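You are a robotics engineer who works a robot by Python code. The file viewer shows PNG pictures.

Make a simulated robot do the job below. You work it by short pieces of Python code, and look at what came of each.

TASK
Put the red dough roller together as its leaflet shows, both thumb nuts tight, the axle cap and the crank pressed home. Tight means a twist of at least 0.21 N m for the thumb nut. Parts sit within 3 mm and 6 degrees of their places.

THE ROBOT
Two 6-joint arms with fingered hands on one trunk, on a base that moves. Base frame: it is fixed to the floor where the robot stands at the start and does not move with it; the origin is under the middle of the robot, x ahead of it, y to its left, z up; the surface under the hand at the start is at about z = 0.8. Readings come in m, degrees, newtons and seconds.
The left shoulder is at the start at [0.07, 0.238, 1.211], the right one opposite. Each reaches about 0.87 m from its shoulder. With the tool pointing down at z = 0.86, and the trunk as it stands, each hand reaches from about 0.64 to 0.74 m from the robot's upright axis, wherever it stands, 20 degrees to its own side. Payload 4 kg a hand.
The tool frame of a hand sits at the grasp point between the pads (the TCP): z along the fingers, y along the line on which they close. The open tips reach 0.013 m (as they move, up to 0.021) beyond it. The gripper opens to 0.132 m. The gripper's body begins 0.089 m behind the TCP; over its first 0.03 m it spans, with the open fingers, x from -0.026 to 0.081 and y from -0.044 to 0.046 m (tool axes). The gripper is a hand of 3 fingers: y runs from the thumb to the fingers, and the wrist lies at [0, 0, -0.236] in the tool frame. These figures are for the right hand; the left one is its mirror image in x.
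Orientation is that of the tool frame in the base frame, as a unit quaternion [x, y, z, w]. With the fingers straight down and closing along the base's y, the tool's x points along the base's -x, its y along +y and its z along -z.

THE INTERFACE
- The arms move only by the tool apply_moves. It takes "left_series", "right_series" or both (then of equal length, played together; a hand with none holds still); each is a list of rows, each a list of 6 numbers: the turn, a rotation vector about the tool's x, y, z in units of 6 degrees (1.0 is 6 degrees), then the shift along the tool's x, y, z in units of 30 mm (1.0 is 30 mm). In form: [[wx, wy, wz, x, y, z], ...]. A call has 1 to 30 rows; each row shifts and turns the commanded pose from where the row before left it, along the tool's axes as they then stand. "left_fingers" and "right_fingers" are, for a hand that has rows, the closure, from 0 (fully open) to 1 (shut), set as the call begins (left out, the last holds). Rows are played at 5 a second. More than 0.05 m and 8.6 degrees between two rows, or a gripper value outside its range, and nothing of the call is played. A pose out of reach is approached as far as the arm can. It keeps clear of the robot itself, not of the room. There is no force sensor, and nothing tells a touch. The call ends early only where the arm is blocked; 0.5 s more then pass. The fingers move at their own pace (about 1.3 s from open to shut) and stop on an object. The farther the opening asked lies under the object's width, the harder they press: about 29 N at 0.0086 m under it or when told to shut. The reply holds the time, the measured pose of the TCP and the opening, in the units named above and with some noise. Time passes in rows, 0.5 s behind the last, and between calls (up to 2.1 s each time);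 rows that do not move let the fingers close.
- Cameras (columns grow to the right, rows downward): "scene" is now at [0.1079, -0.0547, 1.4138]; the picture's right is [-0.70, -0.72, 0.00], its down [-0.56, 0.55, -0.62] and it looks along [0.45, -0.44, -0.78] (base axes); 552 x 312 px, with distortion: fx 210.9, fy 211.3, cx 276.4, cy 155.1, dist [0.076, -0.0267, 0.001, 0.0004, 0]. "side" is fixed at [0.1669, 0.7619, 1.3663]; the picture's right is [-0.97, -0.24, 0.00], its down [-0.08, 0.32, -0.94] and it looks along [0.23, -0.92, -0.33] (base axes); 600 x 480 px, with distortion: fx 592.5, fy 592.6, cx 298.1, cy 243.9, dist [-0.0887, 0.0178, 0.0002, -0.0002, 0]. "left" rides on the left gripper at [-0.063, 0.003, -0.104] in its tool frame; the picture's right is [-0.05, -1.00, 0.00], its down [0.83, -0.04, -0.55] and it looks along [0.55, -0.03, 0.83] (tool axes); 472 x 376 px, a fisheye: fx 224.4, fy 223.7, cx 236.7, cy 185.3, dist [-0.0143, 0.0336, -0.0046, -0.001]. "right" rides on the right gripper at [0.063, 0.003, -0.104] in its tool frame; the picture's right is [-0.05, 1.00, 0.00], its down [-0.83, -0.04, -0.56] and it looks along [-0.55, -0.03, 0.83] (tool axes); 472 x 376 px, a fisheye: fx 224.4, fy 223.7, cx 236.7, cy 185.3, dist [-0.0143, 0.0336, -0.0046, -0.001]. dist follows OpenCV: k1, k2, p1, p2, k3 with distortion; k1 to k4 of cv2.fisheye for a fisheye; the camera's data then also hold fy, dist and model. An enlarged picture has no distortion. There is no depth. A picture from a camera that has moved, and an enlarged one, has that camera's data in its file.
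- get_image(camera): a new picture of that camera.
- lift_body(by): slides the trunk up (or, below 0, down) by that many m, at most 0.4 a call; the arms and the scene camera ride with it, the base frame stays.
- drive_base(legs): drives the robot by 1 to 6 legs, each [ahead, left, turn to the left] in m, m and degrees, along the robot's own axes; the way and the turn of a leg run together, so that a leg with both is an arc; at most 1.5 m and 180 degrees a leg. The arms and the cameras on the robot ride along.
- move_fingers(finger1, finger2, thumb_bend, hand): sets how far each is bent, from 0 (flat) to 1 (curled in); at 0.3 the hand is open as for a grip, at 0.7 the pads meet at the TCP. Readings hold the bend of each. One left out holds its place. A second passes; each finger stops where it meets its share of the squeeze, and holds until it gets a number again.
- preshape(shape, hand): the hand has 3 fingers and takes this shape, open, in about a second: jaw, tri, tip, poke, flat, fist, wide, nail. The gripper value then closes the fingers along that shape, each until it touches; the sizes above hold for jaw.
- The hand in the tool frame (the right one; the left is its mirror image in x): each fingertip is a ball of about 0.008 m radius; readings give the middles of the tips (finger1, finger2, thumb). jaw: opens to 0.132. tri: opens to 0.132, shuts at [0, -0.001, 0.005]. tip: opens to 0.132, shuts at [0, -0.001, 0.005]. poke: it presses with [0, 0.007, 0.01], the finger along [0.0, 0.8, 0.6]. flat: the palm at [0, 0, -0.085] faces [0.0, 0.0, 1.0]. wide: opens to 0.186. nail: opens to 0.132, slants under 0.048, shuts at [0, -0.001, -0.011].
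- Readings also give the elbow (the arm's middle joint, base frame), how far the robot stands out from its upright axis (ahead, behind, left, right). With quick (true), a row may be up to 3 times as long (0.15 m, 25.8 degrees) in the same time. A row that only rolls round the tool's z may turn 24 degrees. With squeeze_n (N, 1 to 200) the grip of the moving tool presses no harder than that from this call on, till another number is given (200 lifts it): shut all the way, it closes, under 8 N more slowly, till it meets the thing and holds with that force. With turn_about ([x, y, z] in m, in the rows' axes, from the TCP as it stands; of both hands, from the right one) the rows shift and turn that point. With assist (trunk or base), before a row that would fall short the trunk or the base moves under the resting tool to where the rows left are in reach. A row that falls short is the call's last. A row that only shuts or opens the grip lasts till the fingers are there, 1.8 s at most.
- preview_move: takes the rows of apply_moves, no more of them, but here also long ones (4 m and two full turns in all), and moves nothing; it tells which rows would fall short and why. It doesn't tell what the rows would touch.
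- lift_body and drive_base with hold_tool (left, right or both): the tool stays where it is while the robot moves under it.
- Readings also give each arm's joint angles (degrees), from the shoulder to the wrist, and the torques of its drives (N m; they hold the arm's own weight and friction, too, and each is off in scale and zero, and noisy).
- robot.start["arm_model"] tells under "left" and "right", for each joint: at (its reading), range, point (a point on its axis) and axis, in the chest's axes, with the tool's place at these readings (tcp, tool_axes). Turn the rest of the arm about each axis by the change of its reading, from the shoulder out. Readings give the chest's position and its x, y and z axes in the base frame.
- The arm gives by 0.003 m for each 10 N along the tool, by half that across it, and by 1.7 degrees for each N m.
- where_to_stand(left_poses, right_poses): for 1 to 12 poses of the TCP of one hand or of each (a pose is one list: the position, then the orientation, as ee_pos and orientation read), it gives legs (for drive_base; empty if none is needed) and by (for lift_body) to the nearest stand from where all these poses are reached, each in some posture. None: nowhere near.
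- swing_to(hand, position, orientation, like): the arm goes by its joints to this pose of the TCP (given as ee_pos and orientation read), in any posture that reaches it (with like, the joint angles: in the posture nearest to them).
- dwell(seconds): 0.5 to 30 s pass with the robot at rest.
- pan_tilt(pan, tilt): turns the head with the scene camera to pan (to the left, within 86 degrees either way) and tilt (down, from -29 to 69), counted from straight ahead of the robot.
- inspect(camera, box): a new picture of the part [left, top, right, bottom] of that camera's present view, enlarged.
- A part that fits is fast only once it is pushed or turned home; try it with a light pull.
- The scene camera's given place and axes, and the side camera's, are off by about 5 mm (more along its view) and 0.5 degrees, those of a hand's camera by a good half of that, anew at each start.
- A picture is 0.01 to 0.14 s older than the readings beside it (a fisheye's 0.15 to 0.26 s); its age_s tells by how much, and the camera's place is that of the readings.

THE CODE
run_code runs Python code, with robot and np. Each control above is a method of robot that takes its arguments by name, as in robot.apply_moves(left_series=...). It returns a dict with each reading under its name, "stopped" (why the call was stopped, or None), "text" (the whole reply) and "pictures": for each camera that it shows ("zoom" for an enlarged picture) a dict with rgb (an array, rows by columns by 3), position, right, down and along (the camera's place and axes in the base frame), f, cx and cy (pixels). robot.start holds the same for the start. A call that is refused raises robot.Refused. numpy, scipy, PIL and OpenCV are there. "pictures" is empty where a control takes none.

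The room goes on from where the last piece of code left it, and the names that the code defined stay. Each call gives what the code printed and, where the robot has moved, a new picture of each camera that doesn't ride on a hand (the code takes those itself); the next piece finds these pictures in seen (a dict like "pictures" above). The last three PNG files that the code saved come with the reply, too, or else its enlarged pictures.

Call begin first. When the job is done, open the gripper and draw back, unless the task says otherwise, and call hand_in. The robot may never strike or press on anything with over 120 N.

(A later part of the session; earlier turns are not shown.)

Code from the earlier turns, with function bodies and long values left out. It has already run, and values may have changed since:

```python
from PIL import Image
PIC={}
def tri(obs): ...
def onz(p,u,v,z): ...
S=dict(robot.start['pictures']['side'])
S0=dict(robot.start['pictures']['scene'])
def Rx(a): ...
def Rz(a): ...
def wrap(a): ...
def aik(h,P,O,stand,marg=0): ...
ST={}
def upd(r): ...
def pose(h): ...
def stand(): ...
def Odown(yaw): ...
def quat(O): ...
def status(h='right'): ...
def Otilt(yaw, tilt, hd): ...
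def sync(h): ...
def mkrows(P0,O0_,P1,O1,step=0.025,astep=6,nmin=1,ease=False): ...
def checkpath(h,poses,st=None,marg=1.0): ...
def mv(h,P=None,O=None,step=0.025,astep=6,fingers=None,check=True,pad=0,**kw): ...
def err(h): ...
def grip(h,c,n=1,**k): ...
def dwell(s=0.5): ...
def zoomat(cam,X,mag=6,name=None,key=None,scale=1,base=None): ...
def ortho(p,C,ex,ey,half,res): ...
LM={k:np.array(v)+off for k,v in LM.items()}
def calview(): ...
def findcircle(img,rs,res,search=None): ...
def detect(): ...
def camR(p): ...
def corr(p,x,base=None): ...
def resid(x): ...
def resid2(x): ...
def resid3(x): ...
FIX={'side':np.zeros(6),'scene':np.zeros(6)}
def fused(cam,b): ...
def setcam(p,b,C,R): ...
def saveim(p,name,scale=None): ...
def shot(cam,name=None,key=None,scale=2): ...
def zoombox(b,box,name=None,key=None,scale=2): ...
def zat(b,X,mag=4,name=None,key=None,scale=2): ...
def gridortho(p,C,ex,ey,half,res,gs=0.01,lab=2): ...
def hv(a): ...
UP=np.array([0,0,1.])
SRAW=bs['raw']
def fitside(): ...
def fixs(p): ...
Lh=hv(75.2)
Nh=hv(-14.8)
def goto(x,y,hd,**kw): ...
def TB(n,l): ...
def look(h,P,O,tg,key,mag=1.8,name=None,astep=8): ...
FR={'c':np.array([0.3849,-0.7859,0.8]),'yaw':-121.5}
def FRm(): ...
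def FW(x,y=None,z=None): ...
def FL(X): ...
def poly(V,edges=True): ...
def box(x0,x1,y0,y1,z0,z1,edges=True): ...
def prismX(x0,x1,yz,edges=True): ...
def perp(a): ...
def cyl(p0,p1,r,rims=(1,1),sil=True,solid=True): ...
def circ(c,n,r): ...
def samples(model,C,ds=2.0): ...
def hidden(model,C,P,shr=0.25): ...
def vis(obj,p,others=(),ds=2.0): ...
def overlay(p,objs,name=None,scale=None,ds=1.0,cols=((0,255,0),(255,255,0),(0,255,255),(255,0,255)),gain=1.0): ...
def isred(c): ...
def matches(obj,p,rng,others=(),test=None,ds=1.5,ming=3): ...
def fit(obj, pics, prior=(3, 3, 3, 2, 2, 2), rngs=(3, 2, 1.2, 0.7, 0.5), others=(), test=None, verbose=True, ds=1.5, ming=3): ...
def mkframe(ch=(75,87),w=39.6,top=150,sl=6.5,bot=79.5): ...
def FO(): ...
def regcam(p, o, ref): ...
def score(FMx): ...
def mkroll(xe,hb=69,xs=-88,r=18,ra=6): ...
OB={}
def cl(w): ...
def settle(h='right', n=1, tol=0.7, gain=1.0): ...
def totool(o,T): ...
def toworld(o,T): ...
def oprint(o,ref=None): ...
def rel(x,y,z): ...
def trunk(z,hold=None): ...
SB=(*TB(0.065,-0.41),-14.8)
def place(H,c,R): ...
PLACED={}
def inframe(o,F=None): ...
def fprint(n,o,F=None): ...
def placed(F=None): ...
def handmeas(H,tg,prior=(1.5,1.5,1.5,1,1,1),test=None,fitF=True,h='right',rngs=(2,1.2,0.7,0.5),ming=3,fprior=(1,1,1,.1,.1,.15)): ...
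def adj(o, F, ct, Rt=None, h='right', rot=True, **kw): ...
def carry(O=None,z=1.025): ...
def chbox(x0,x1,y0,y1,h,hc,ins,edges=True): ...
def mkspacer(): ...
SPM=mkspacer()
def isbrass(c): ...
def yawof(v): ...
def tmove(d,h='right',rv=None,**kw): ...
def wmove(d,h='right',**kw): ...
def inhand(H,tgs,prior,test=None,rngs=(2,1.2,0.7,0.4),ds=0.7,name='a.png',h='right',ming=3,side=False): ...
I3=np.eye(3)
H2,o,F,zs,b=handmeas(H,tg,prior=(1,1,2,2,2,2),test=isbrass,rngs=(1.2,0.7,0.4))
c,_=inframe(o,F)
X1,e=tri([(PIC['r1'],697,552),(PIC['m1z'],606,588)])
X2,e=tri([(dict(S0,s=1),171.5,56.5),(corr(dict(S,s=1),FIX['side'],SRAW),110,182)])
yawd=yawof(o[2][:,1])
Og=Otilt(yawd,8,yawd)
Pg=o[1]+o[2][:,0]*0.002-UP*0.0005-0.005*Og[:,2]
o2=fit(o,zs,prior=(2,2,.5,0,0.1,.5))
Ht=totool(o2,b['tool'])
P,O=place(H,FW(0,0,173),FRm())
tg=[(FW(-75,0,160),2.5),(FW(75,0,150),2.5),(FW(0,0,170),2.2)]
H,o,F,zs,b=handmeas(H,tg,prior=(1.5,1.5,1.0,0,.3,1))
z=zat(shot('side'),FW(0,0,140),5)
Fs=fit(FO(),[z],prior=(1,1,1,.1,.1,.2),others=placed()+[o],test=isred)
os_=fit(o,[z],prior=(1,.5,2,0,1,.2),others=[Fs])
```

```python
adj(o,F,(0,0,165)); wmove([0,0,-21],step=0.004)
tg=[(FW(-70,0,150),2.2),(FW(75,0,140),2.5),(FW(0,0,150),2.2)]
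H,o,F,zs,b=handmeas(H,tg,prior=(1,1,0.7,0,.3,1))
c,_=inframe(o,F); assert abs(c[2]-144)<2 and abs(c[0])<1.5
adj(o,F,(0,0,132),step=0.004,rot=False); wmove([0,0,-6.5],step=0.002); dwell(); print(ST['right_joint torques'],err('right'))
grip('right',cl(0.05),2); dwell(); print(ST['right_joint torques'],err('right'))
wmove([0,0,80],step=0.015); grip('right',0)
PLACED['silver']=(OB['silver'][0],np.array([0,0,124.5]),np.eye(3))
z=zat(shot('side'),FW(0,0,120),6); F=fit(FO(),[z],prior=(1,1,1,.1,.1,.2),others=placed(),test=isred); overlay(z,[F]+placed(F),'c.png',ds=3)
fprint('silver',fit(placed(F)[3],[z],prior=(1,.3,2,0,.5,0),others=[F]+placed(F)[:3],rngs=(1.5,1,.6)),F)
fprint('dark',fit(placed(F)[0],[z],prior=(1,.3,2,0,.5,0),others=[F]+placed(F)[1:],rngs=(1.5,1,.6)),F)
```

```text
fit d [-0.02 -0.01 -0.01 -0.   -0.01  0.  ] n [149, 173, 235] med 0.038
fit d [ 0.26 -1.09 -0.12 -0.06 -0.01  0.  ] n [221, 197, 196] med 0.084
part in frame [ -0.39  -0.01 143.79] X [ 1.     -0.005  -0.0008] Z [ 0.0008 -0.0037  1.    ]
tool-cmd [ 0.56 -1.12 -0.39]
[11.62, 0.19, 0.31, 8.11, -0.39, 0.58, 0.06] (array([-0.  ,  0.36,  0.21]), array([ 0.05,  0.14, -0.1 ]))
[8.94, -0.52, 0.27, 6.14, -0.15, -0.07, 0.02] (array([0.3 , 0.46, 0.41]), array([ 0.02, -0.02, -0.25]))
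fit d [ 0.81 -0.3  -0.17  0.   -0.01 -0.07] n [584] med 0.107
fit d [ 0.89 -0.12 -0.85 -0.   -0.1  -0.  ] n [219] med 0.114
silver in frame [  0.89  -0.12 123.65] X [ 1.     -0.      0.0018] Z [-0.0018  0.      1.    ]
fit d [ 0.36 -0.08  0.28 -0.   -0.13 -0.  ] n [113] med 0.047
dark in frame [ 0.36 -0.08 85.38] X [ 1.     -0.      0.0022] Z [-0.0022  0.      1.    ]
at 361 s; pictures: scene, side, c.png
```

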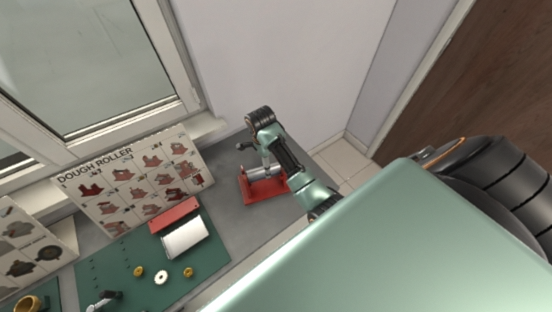

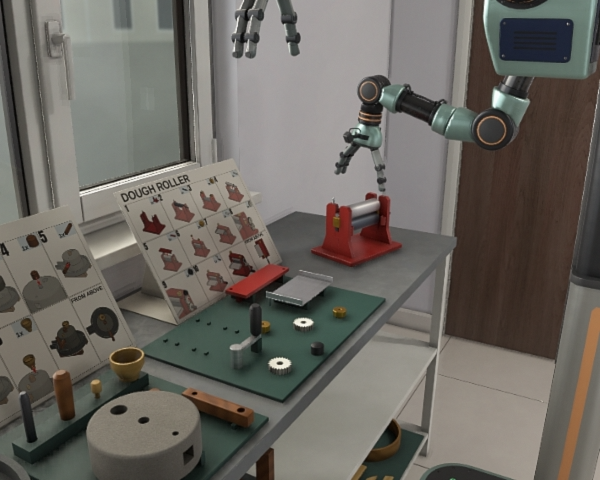

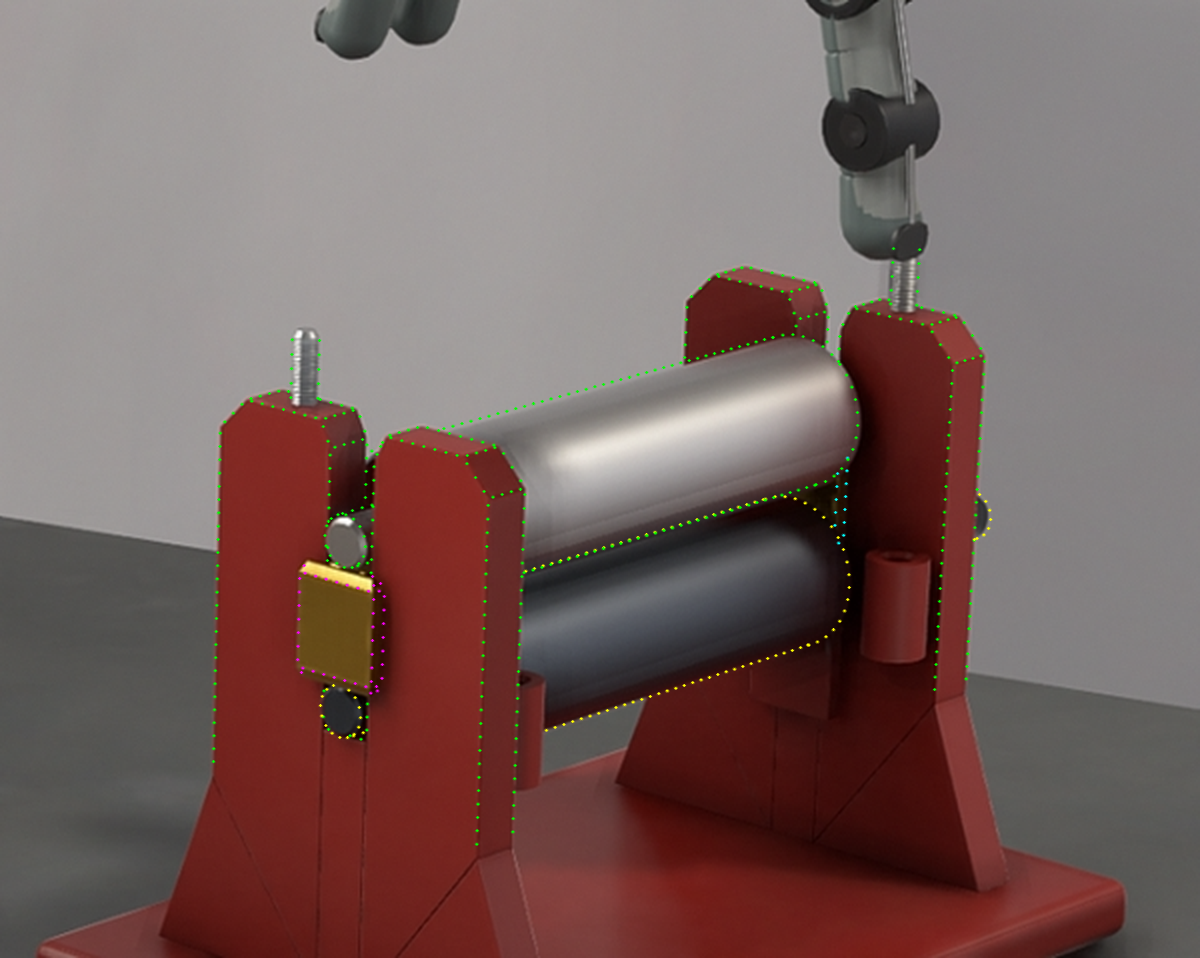

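```python
PLACED['silver'][1][2]=124.0
carry(Otilt(-15,8,-15))
SC=(*TB(0.075,-0.04),-14.8)
goto(*SC); trunk(1.42)
cb=(LM['b1']+LM['b2'])/2; RB=Rz(np.radians(-105.07))
ct=cb-0.1*Nh
tg=[(cb,2.2),(LM['b1']-0.02*Nh,3.5),(LM['b2']+0.02*Nh,4),(ct,2)]
look('right',cb+UP*0.11-0.06*Nh,Otilt(-15,10,-15),tg,'br1')
look('right',cb+UP*0.075-0.10*Nh,Otilt(75,20,-15),tg,'br2')
Image.fromarray(gridortho(PIC['br1'],cb,RB[:,0],-RB[:,1],(0.11,0.08),0.00018,0.01,1)).save('a.png')
saveim(PIC['br2'],'b.png'); saveim(PIC['br23'],'c.png')
```

```text
stand (0.0665, -0.0617, -14.7, 1.4804)
at 373 s; pictures: scene, side, a.png, b.png, c.png
```

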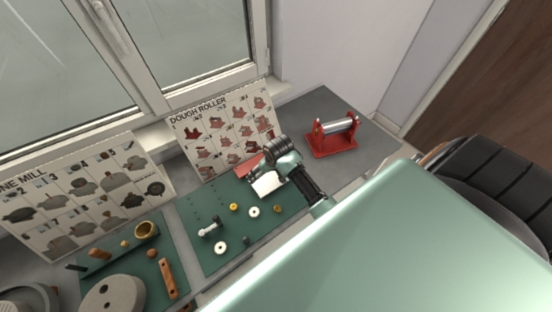

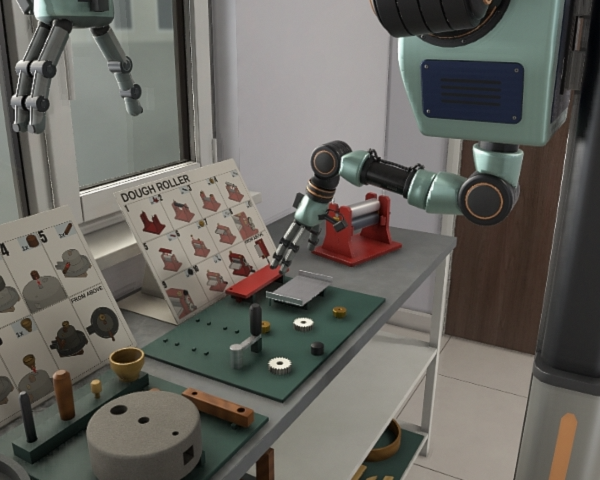

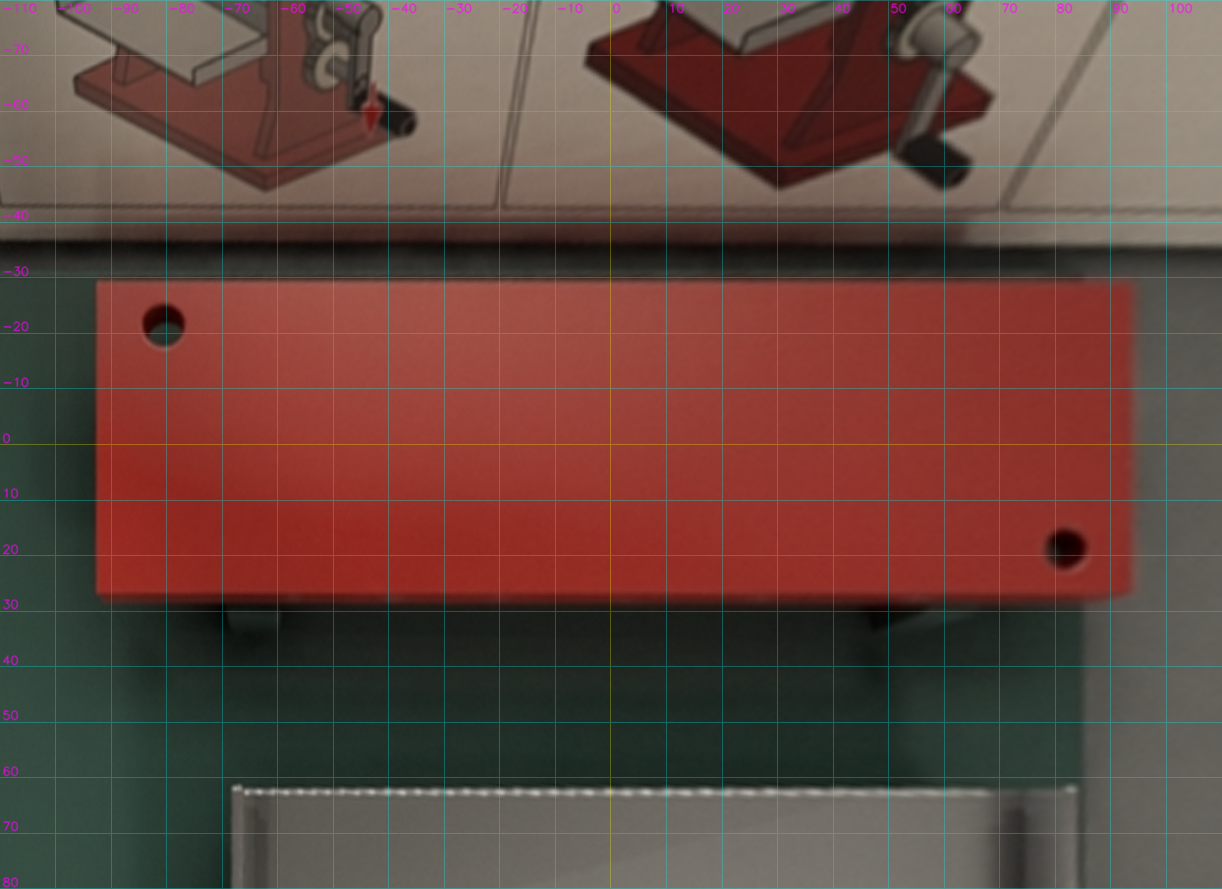

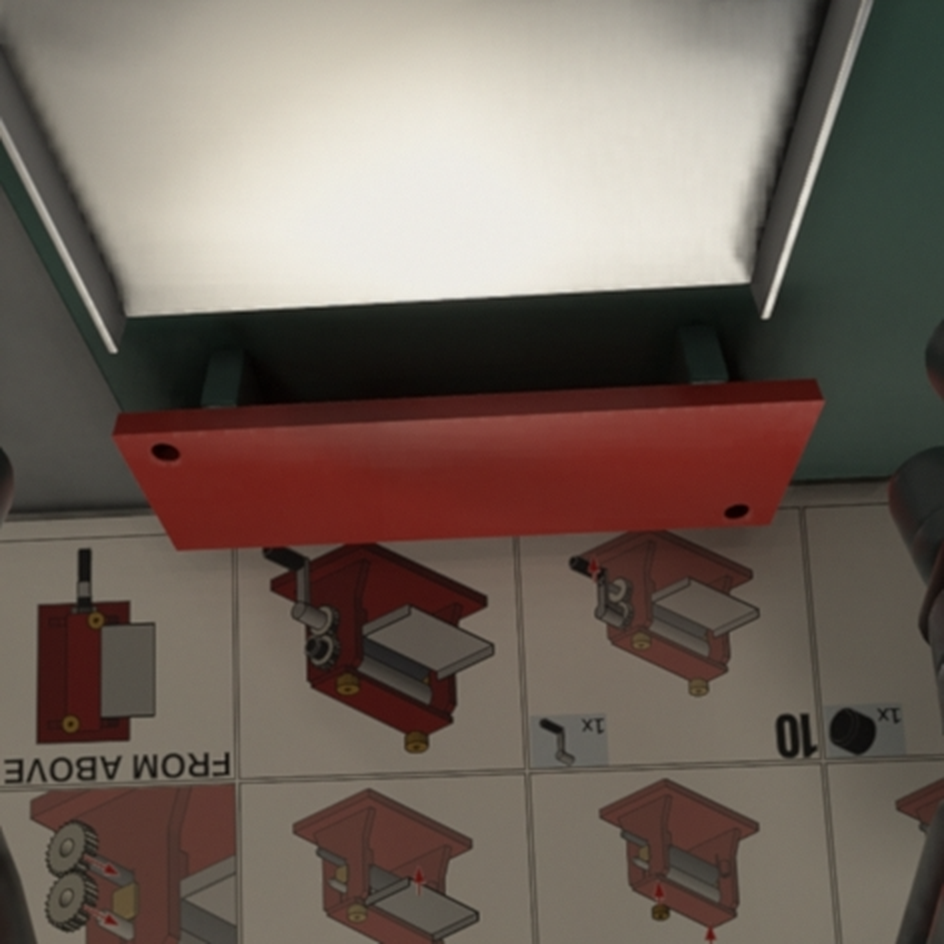

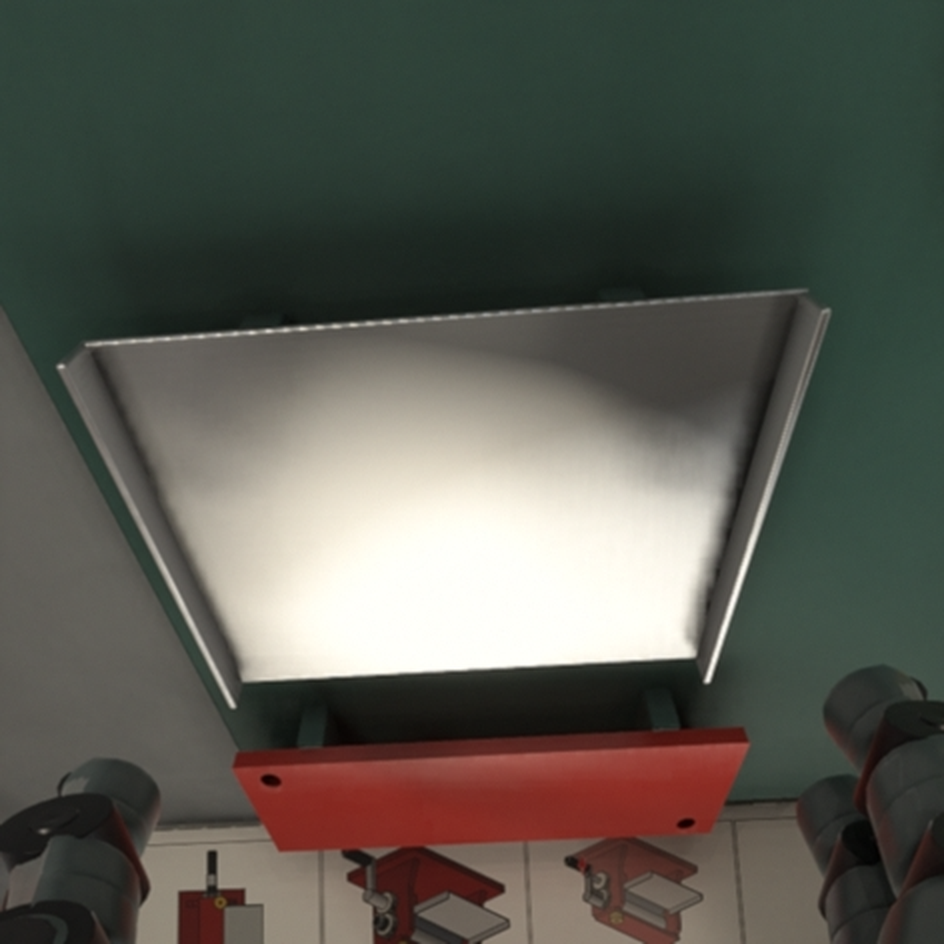

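```python
def mkbridge(t=7,td=17): return [box(-93,93,-28,28,-t,0),circ([-81,20,0],[0,0,1],3.9),circ([81,-20,0],[0,0,1],3.9),box(-86,-76,-6,6,-t-td,-t,False),box(76,86,-6,6,-t-td,-t,False)]
mv('right',cb+UP*0.11-0.03*Nh,Odown(-15.07),astep=8); dwell()
zs=zat(shot('side'),cb,4,key='brs')
o=fit((mkbridge(),cb,RB),[PIC['br1'],PIC['br2'],zs],prior=(1,1,.5,0,0,.3),test=isred); oprint(o); OB['bridge']=o
overlay(zs,[o],'a.png',ds=2)
z6=zat(shot('side'),o[1]-0.085*RB[:,0],6)
Image.fromarray(gridortho(z6,o[1]-0.093*RB[:,0],-RB[:,1],-UP,(0.035,0.03),0.00008,0.002,2)).save('b.png')
```

```text
fit d [ 0.58  1.07 -0.32  0.   -0.   -0.1 ] n [469, 435, 417] med 0.266
c [ 564.29 -446.68  836.62] X [-0.2617 -0.9652  0.    ] Y [ 0.9652 -0.2617  0.    ] Z [-0.  0.  1.]
at 376 s; pictures: scene, side, a.png, b.png
```

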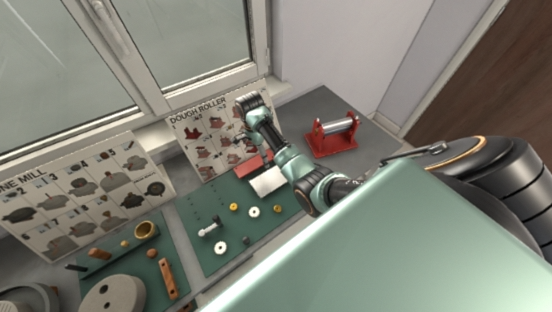

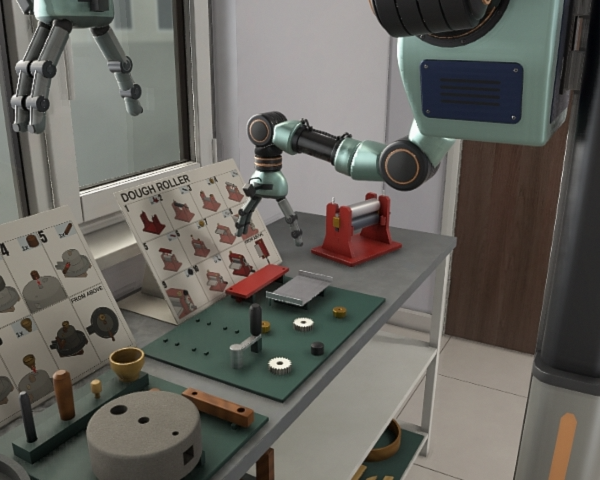

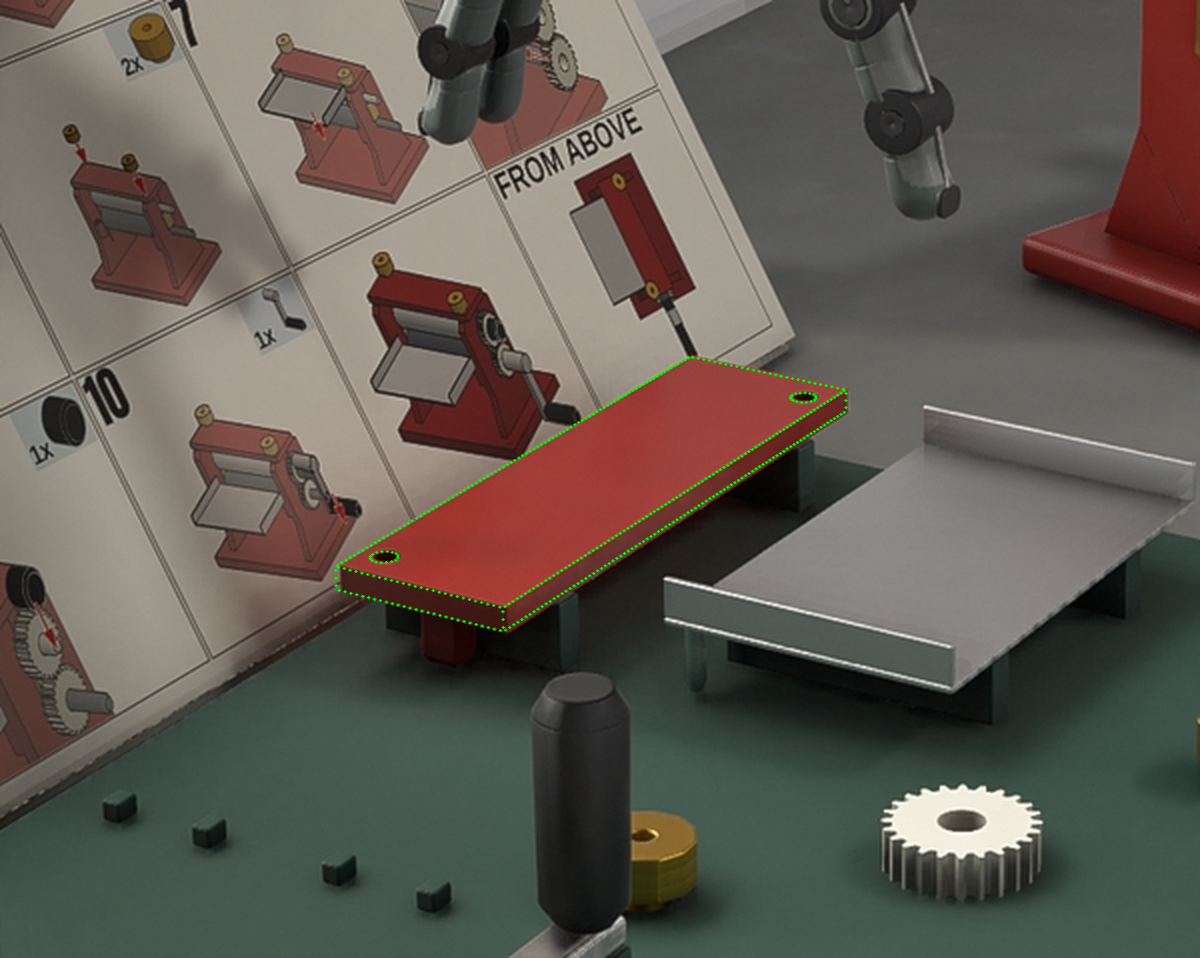

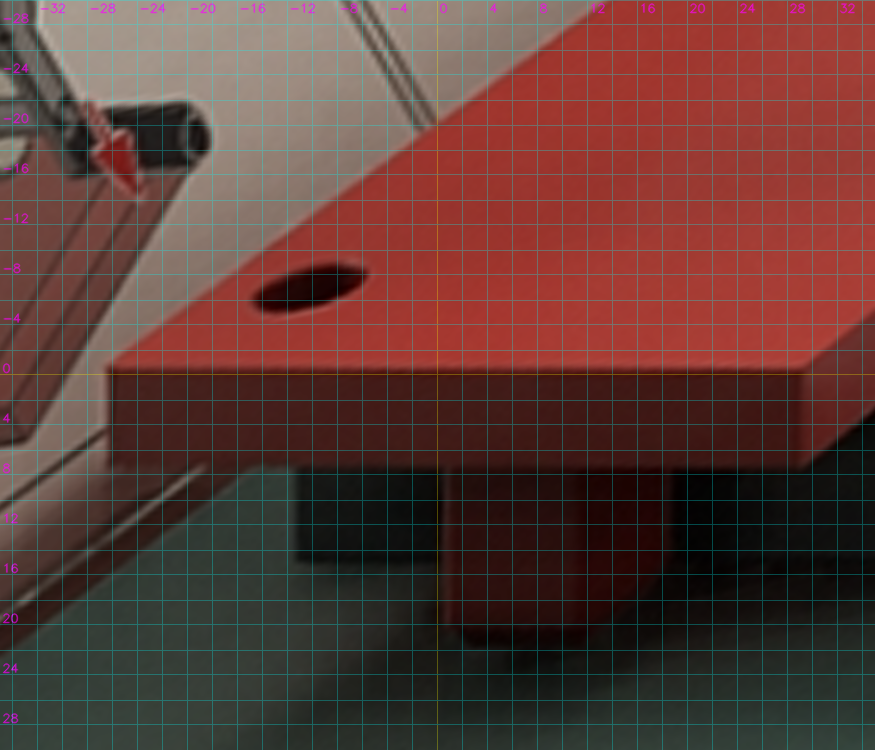

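```python
BRM=mkbridge(8,18); o=(BRM,np.array([o[1][0],o[1][1],0.8369]),o[2])
Og=Odown(yawof(o[2][:,1])); Pg=o[1]+UP*0.0003
mv('right',Pg+UP*0.07,Og,fingers=cl(0.066)); mv('right',Pg+UP*0.022,Og,step=0.012); dwell()
b=shot('right'); zs=[zat(b,o[1]+0.04*o[2][:,0],2),zat(b,o[1]-0.07*o[2][:,0],2.5)]
o2=fit(o,zs,prior=(2,2,1,0.1,0.1,.5),test=isred); Ht=totool(o2,b['tool']); oprint(Ht)
overlay(zs[0],[o2],'b.png',ds=2)
d=Ht[1]*1e3-np.array([0,-0.3,0.2]); assert np.abs(d[:2]).max()<3
tmove([d[0],d[1],0]); tmove([0,0,d[2]],step=0.007); dwell()
zat(shot('side'),Pg,6,'c.png')
grip('right',1.0,2,squeeze_n=20); dwell(0.5); print(ST['right_gripper_width'],ST['right_fingertips'])
wmove([0,0,30],step=0.006)
H=(BRM,np.array([0,-0.0003,0.0]),Ht[2])
H,o,zs,b=inhand(H,[((40,0,0),2),((-70,0,0),2.5)],(2,2,2,3,3,2),isred,ds=1.5,rngs=(3,2,1,.5))
```

```text
fit d [-0.79 -0.91  0.08 -0.01  0.16  0.02] n [241, 169] med 0.047
c [ 0.62 -2.36 22.18] X [-1.     -0.0036 -0.0018] Y [-0.0036  1.     -0.0011] Z [ 0.0018 -0.0011 -1.    ]
0.0508 [[0.012, 0.0349, 0.0051], [-0.0122, 0.0339, 0.0057], [0.0004, -0.0337, 0.0044]]
fit d [-0.05  0.77  0.06 -0.08 -0.09  0.06] n [220, 155] med 0.038
c [ 0.05  0.47 -0.06] X [-1.     -0.0025 -0.0034] Y [-0.0025  1.      0.0004] Z [ 0.0034  0.0004 -1.    ]
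at 385 s; pictures: scene, side, b.png, c.png, a.png
```

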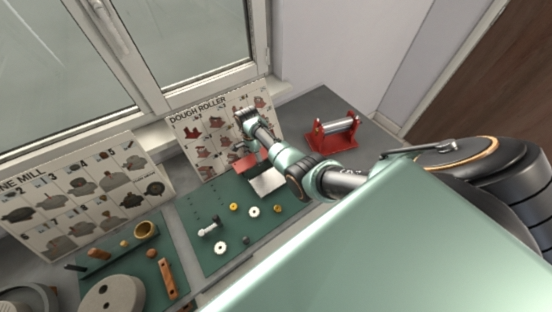

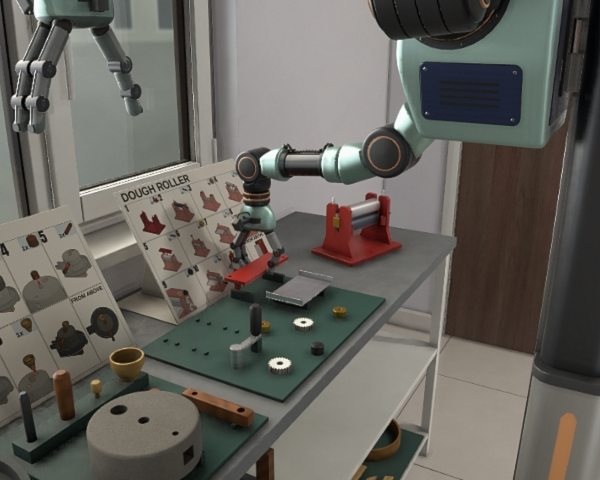

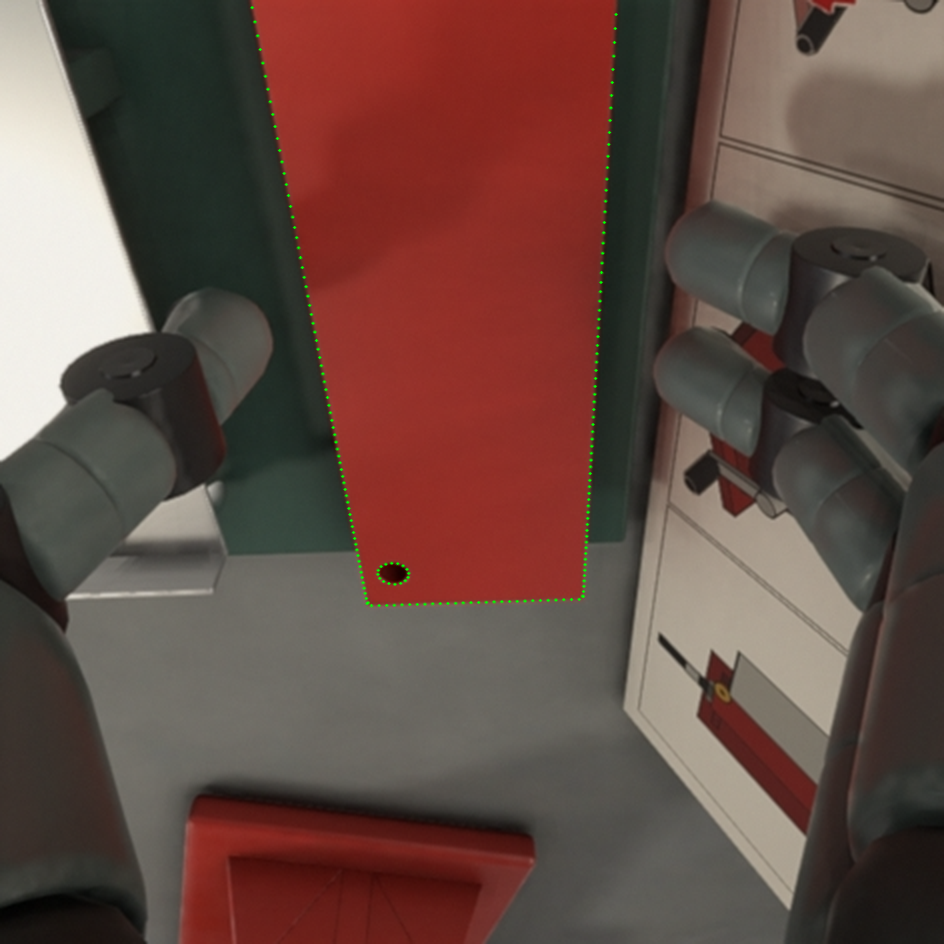

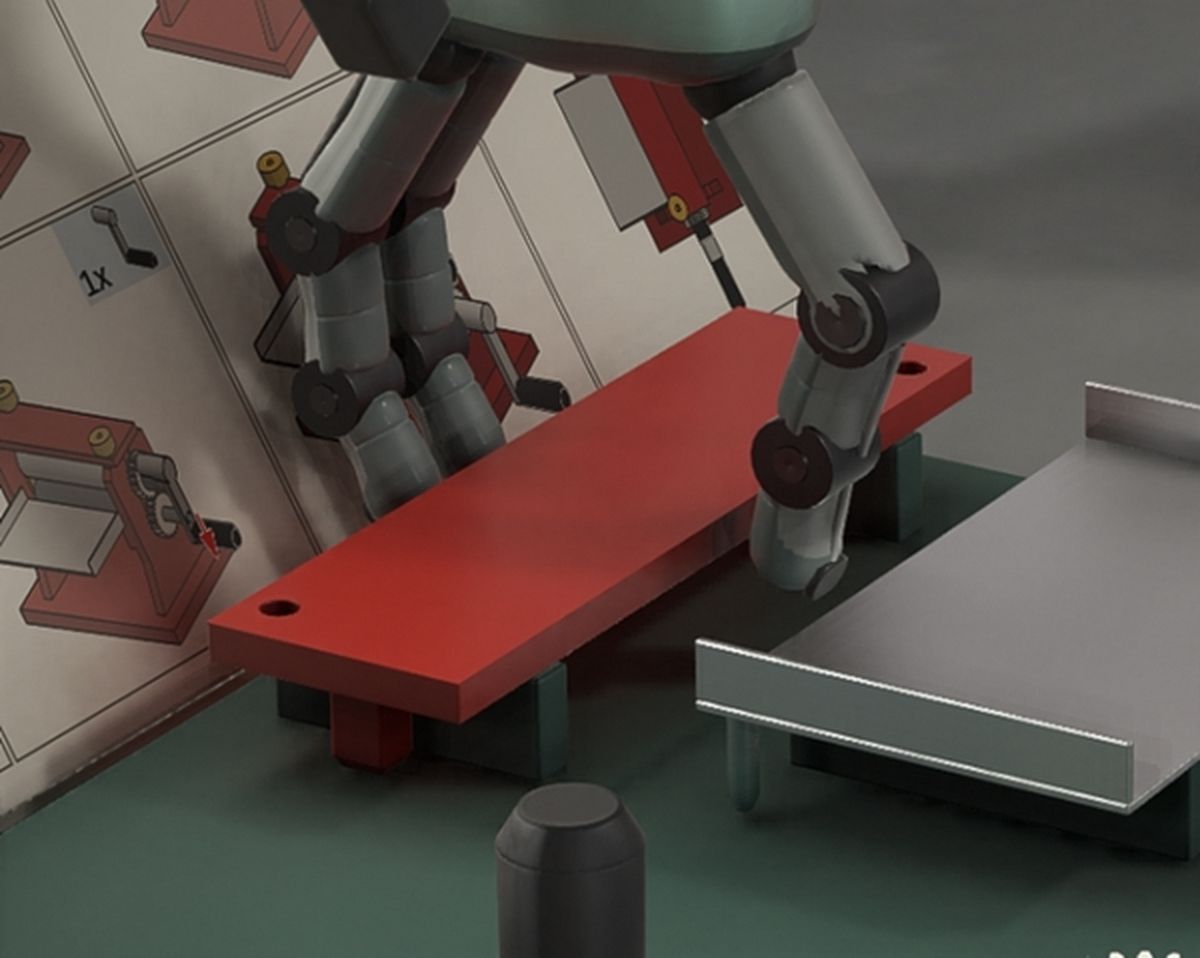

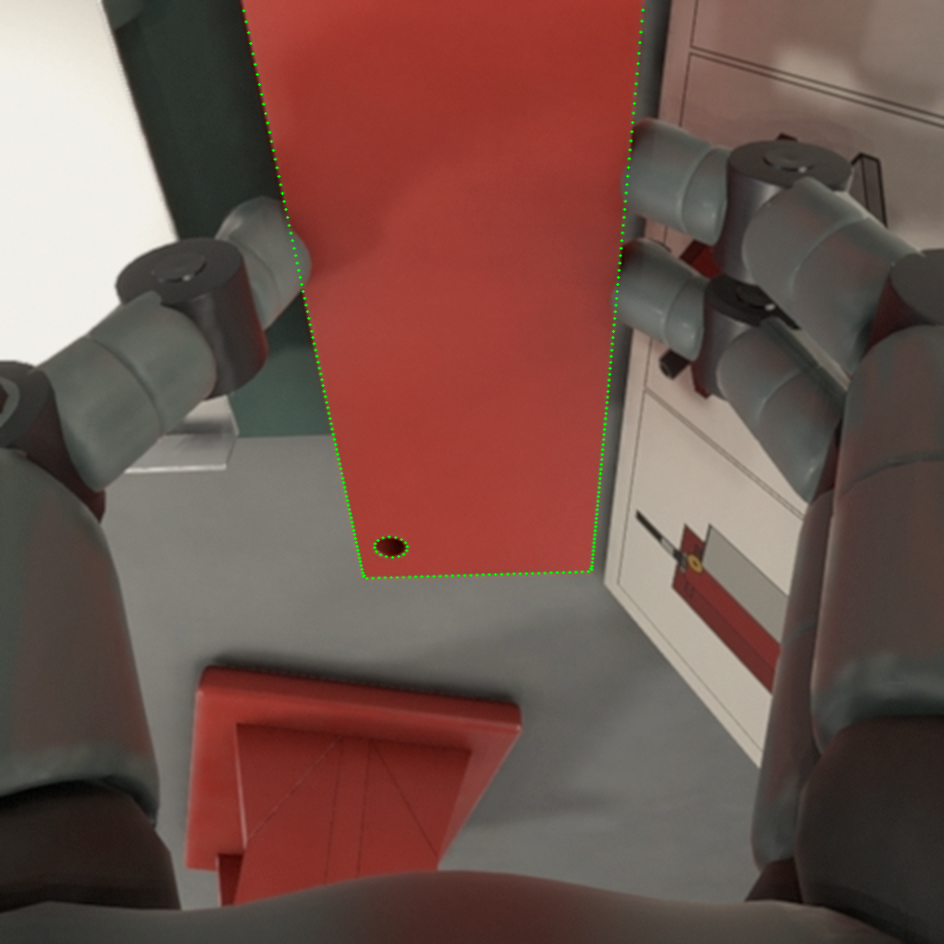

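```python
wmove(list(-Nh*40+UP*70),step=0.015)
trunk(1.485)
carry(Otilt(-20,2,-15),z=1.03)
goto(*SB)
P,O=place(H,FW(0,0,215),FRm()); mv('right',P,O,step=0.015)
P,O=place(H,FW(0,0,188),FRm()); mv('right',P,O,step=0.01)
def sidemeas(o,X,mag=6,prior=(1,1,1.5,.3,.3,.3),test=None,name='c.png',rngs=(2,1.2,.7,.5),ds=1.5):
    z=zat(shot('side'),X,mag); Fs=fit(FO(),[z],prior=(1,1,1,.1,.1,.2),others=placed()+[o],test=isred)
    os_=fit(o,[z],prior=prior,others=[Fs]+placed(Fs),test=test,rngs=rngs,ds=ds); fprint('side',os_,Fs)
    if name: overlay(z,[os_,Fs]+placed(Fs),name,ds=3)
    return os_,Fs
tg=[(FW(-78,0,180),2.0),(FW(75,0,175),2.2),(FW(-81,20,188),5)]
H,o,F,zs,b=handmeas(H,tg,prior=(1,1,1,.7,.7,.5),test=isred); oprint(H)
overlay(zs[0],[o,F],'a.png',ds=2,gain=1.3)
os_,Fs=sidemeas(o,FW(0,0,150),5,test=isred)
```

```text
stand (-0.0488, -0.4143, -14.9, 1.4832)
fit d [-0.08 -0.   -0.37 -0.03 -0.25 -0.03] n [178, 195, 38] med 0.038
fit d [ 0.21 -0.12 -0.08  0.    0.01 -0.07] n [12, 12, 13] med 0.058
part in frame [ -3.46   0.01 188.65] X [1.     0.0017 0.0053] Z [-0.0053 -0.0003  1.    ]
tool-cmd [-3.14 -0.11  0.94]
c [0.13 0.46 0.31] X [-1.     -0.0031 -0.0077] Y [-0.0031  1.      0.0008] Z [ 0.0077  0.0009 -1.    ]
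fit d [ 1.09 -0.05 -0.26 -0.07  0.03 -0.08] n [542] med 0.133
fit d [ 0.99  0.36  0.24 -0.04  0.16  0.02] n [432] med 0.074
side in frame [ -3.43   0.07 189.08] X [1.     0.0024 0.0029] Z [-0.0029 -0.0007  1.    ]
at 397 s; pictures: scene, side, a.png, c.png
```

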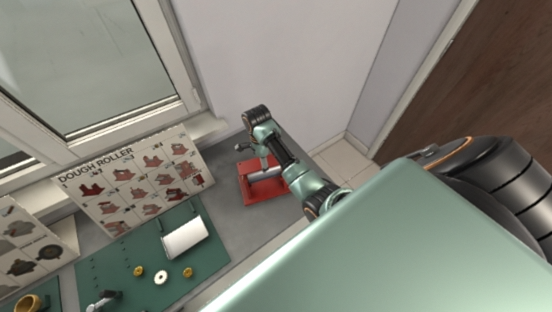

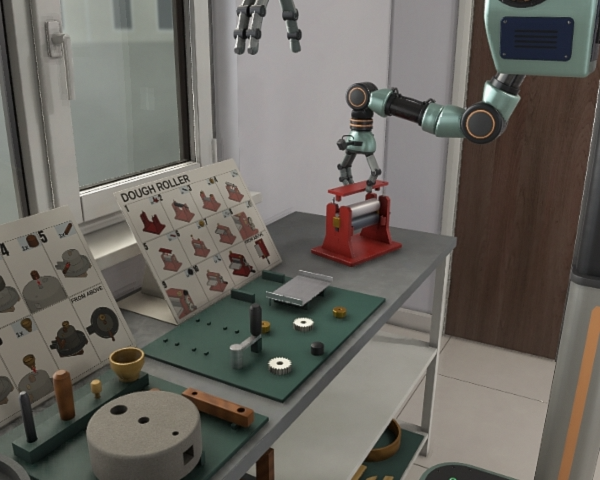

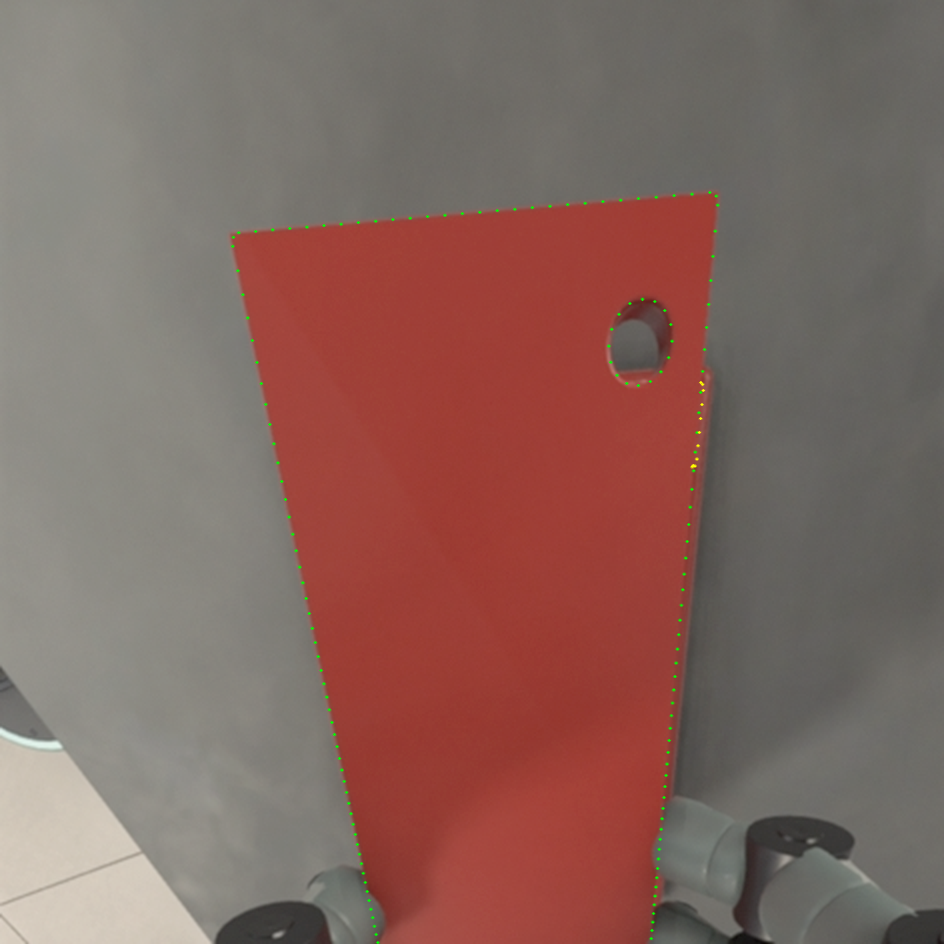

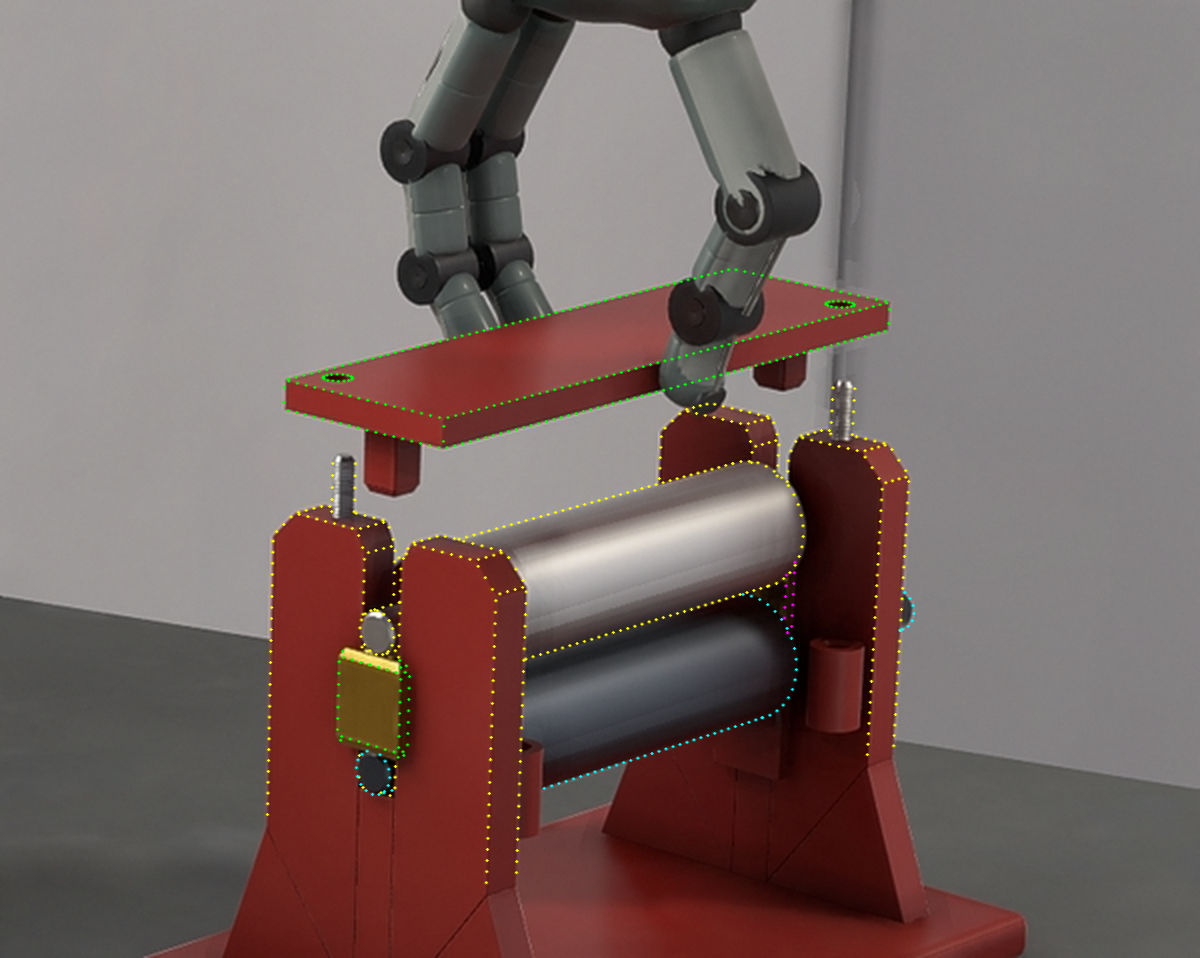

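```python
adj(os_,Fs,(0,0,185)); wmove([0,0,-7],step=0.003)
H,o,F,zs,b=handmeas(H,tg,prior=(.5,.5,.5,.3,.3,.3),test=isred,fitF=False)
z=zat(b,FW(-81,20,175),6)
st=([circ([-81,20,167],[0,0,1],2.2)],FR['c'],FRm())
overlay(z,[o,st],'a.png',ds=0.5,gain=1.3)
os_,Fs=sidemeas(o,FW(0,0,150),5,test=isred)
```

```text
fit d [-0.01 -0.01 -0.    0.   -0.02 -0.  ] n [173, 190, 49] med 0.034
part in frame [ -0.15  -0.62 179.66] X [ 1.     -0.0014  0.0062] Z [-0.0062 -0.001   1.    ]
tool-cmd [-3.48 -0.53  3.12]
fit d [ 1.13  0.03 -0.23 -0.05  0.05 -0.08] n [514] med 0.144
fit d [ 1.07  0.21 -0.71 -0.11  0.21  0.08] n [432] med 0.064
side in frame [ -0.36  -0.61 179.19] X [1.     0.0014 0.0034] Z [-0.0034  0.      1.    ]
at 399 s; pictures: scene, side, a.png, c.png
```

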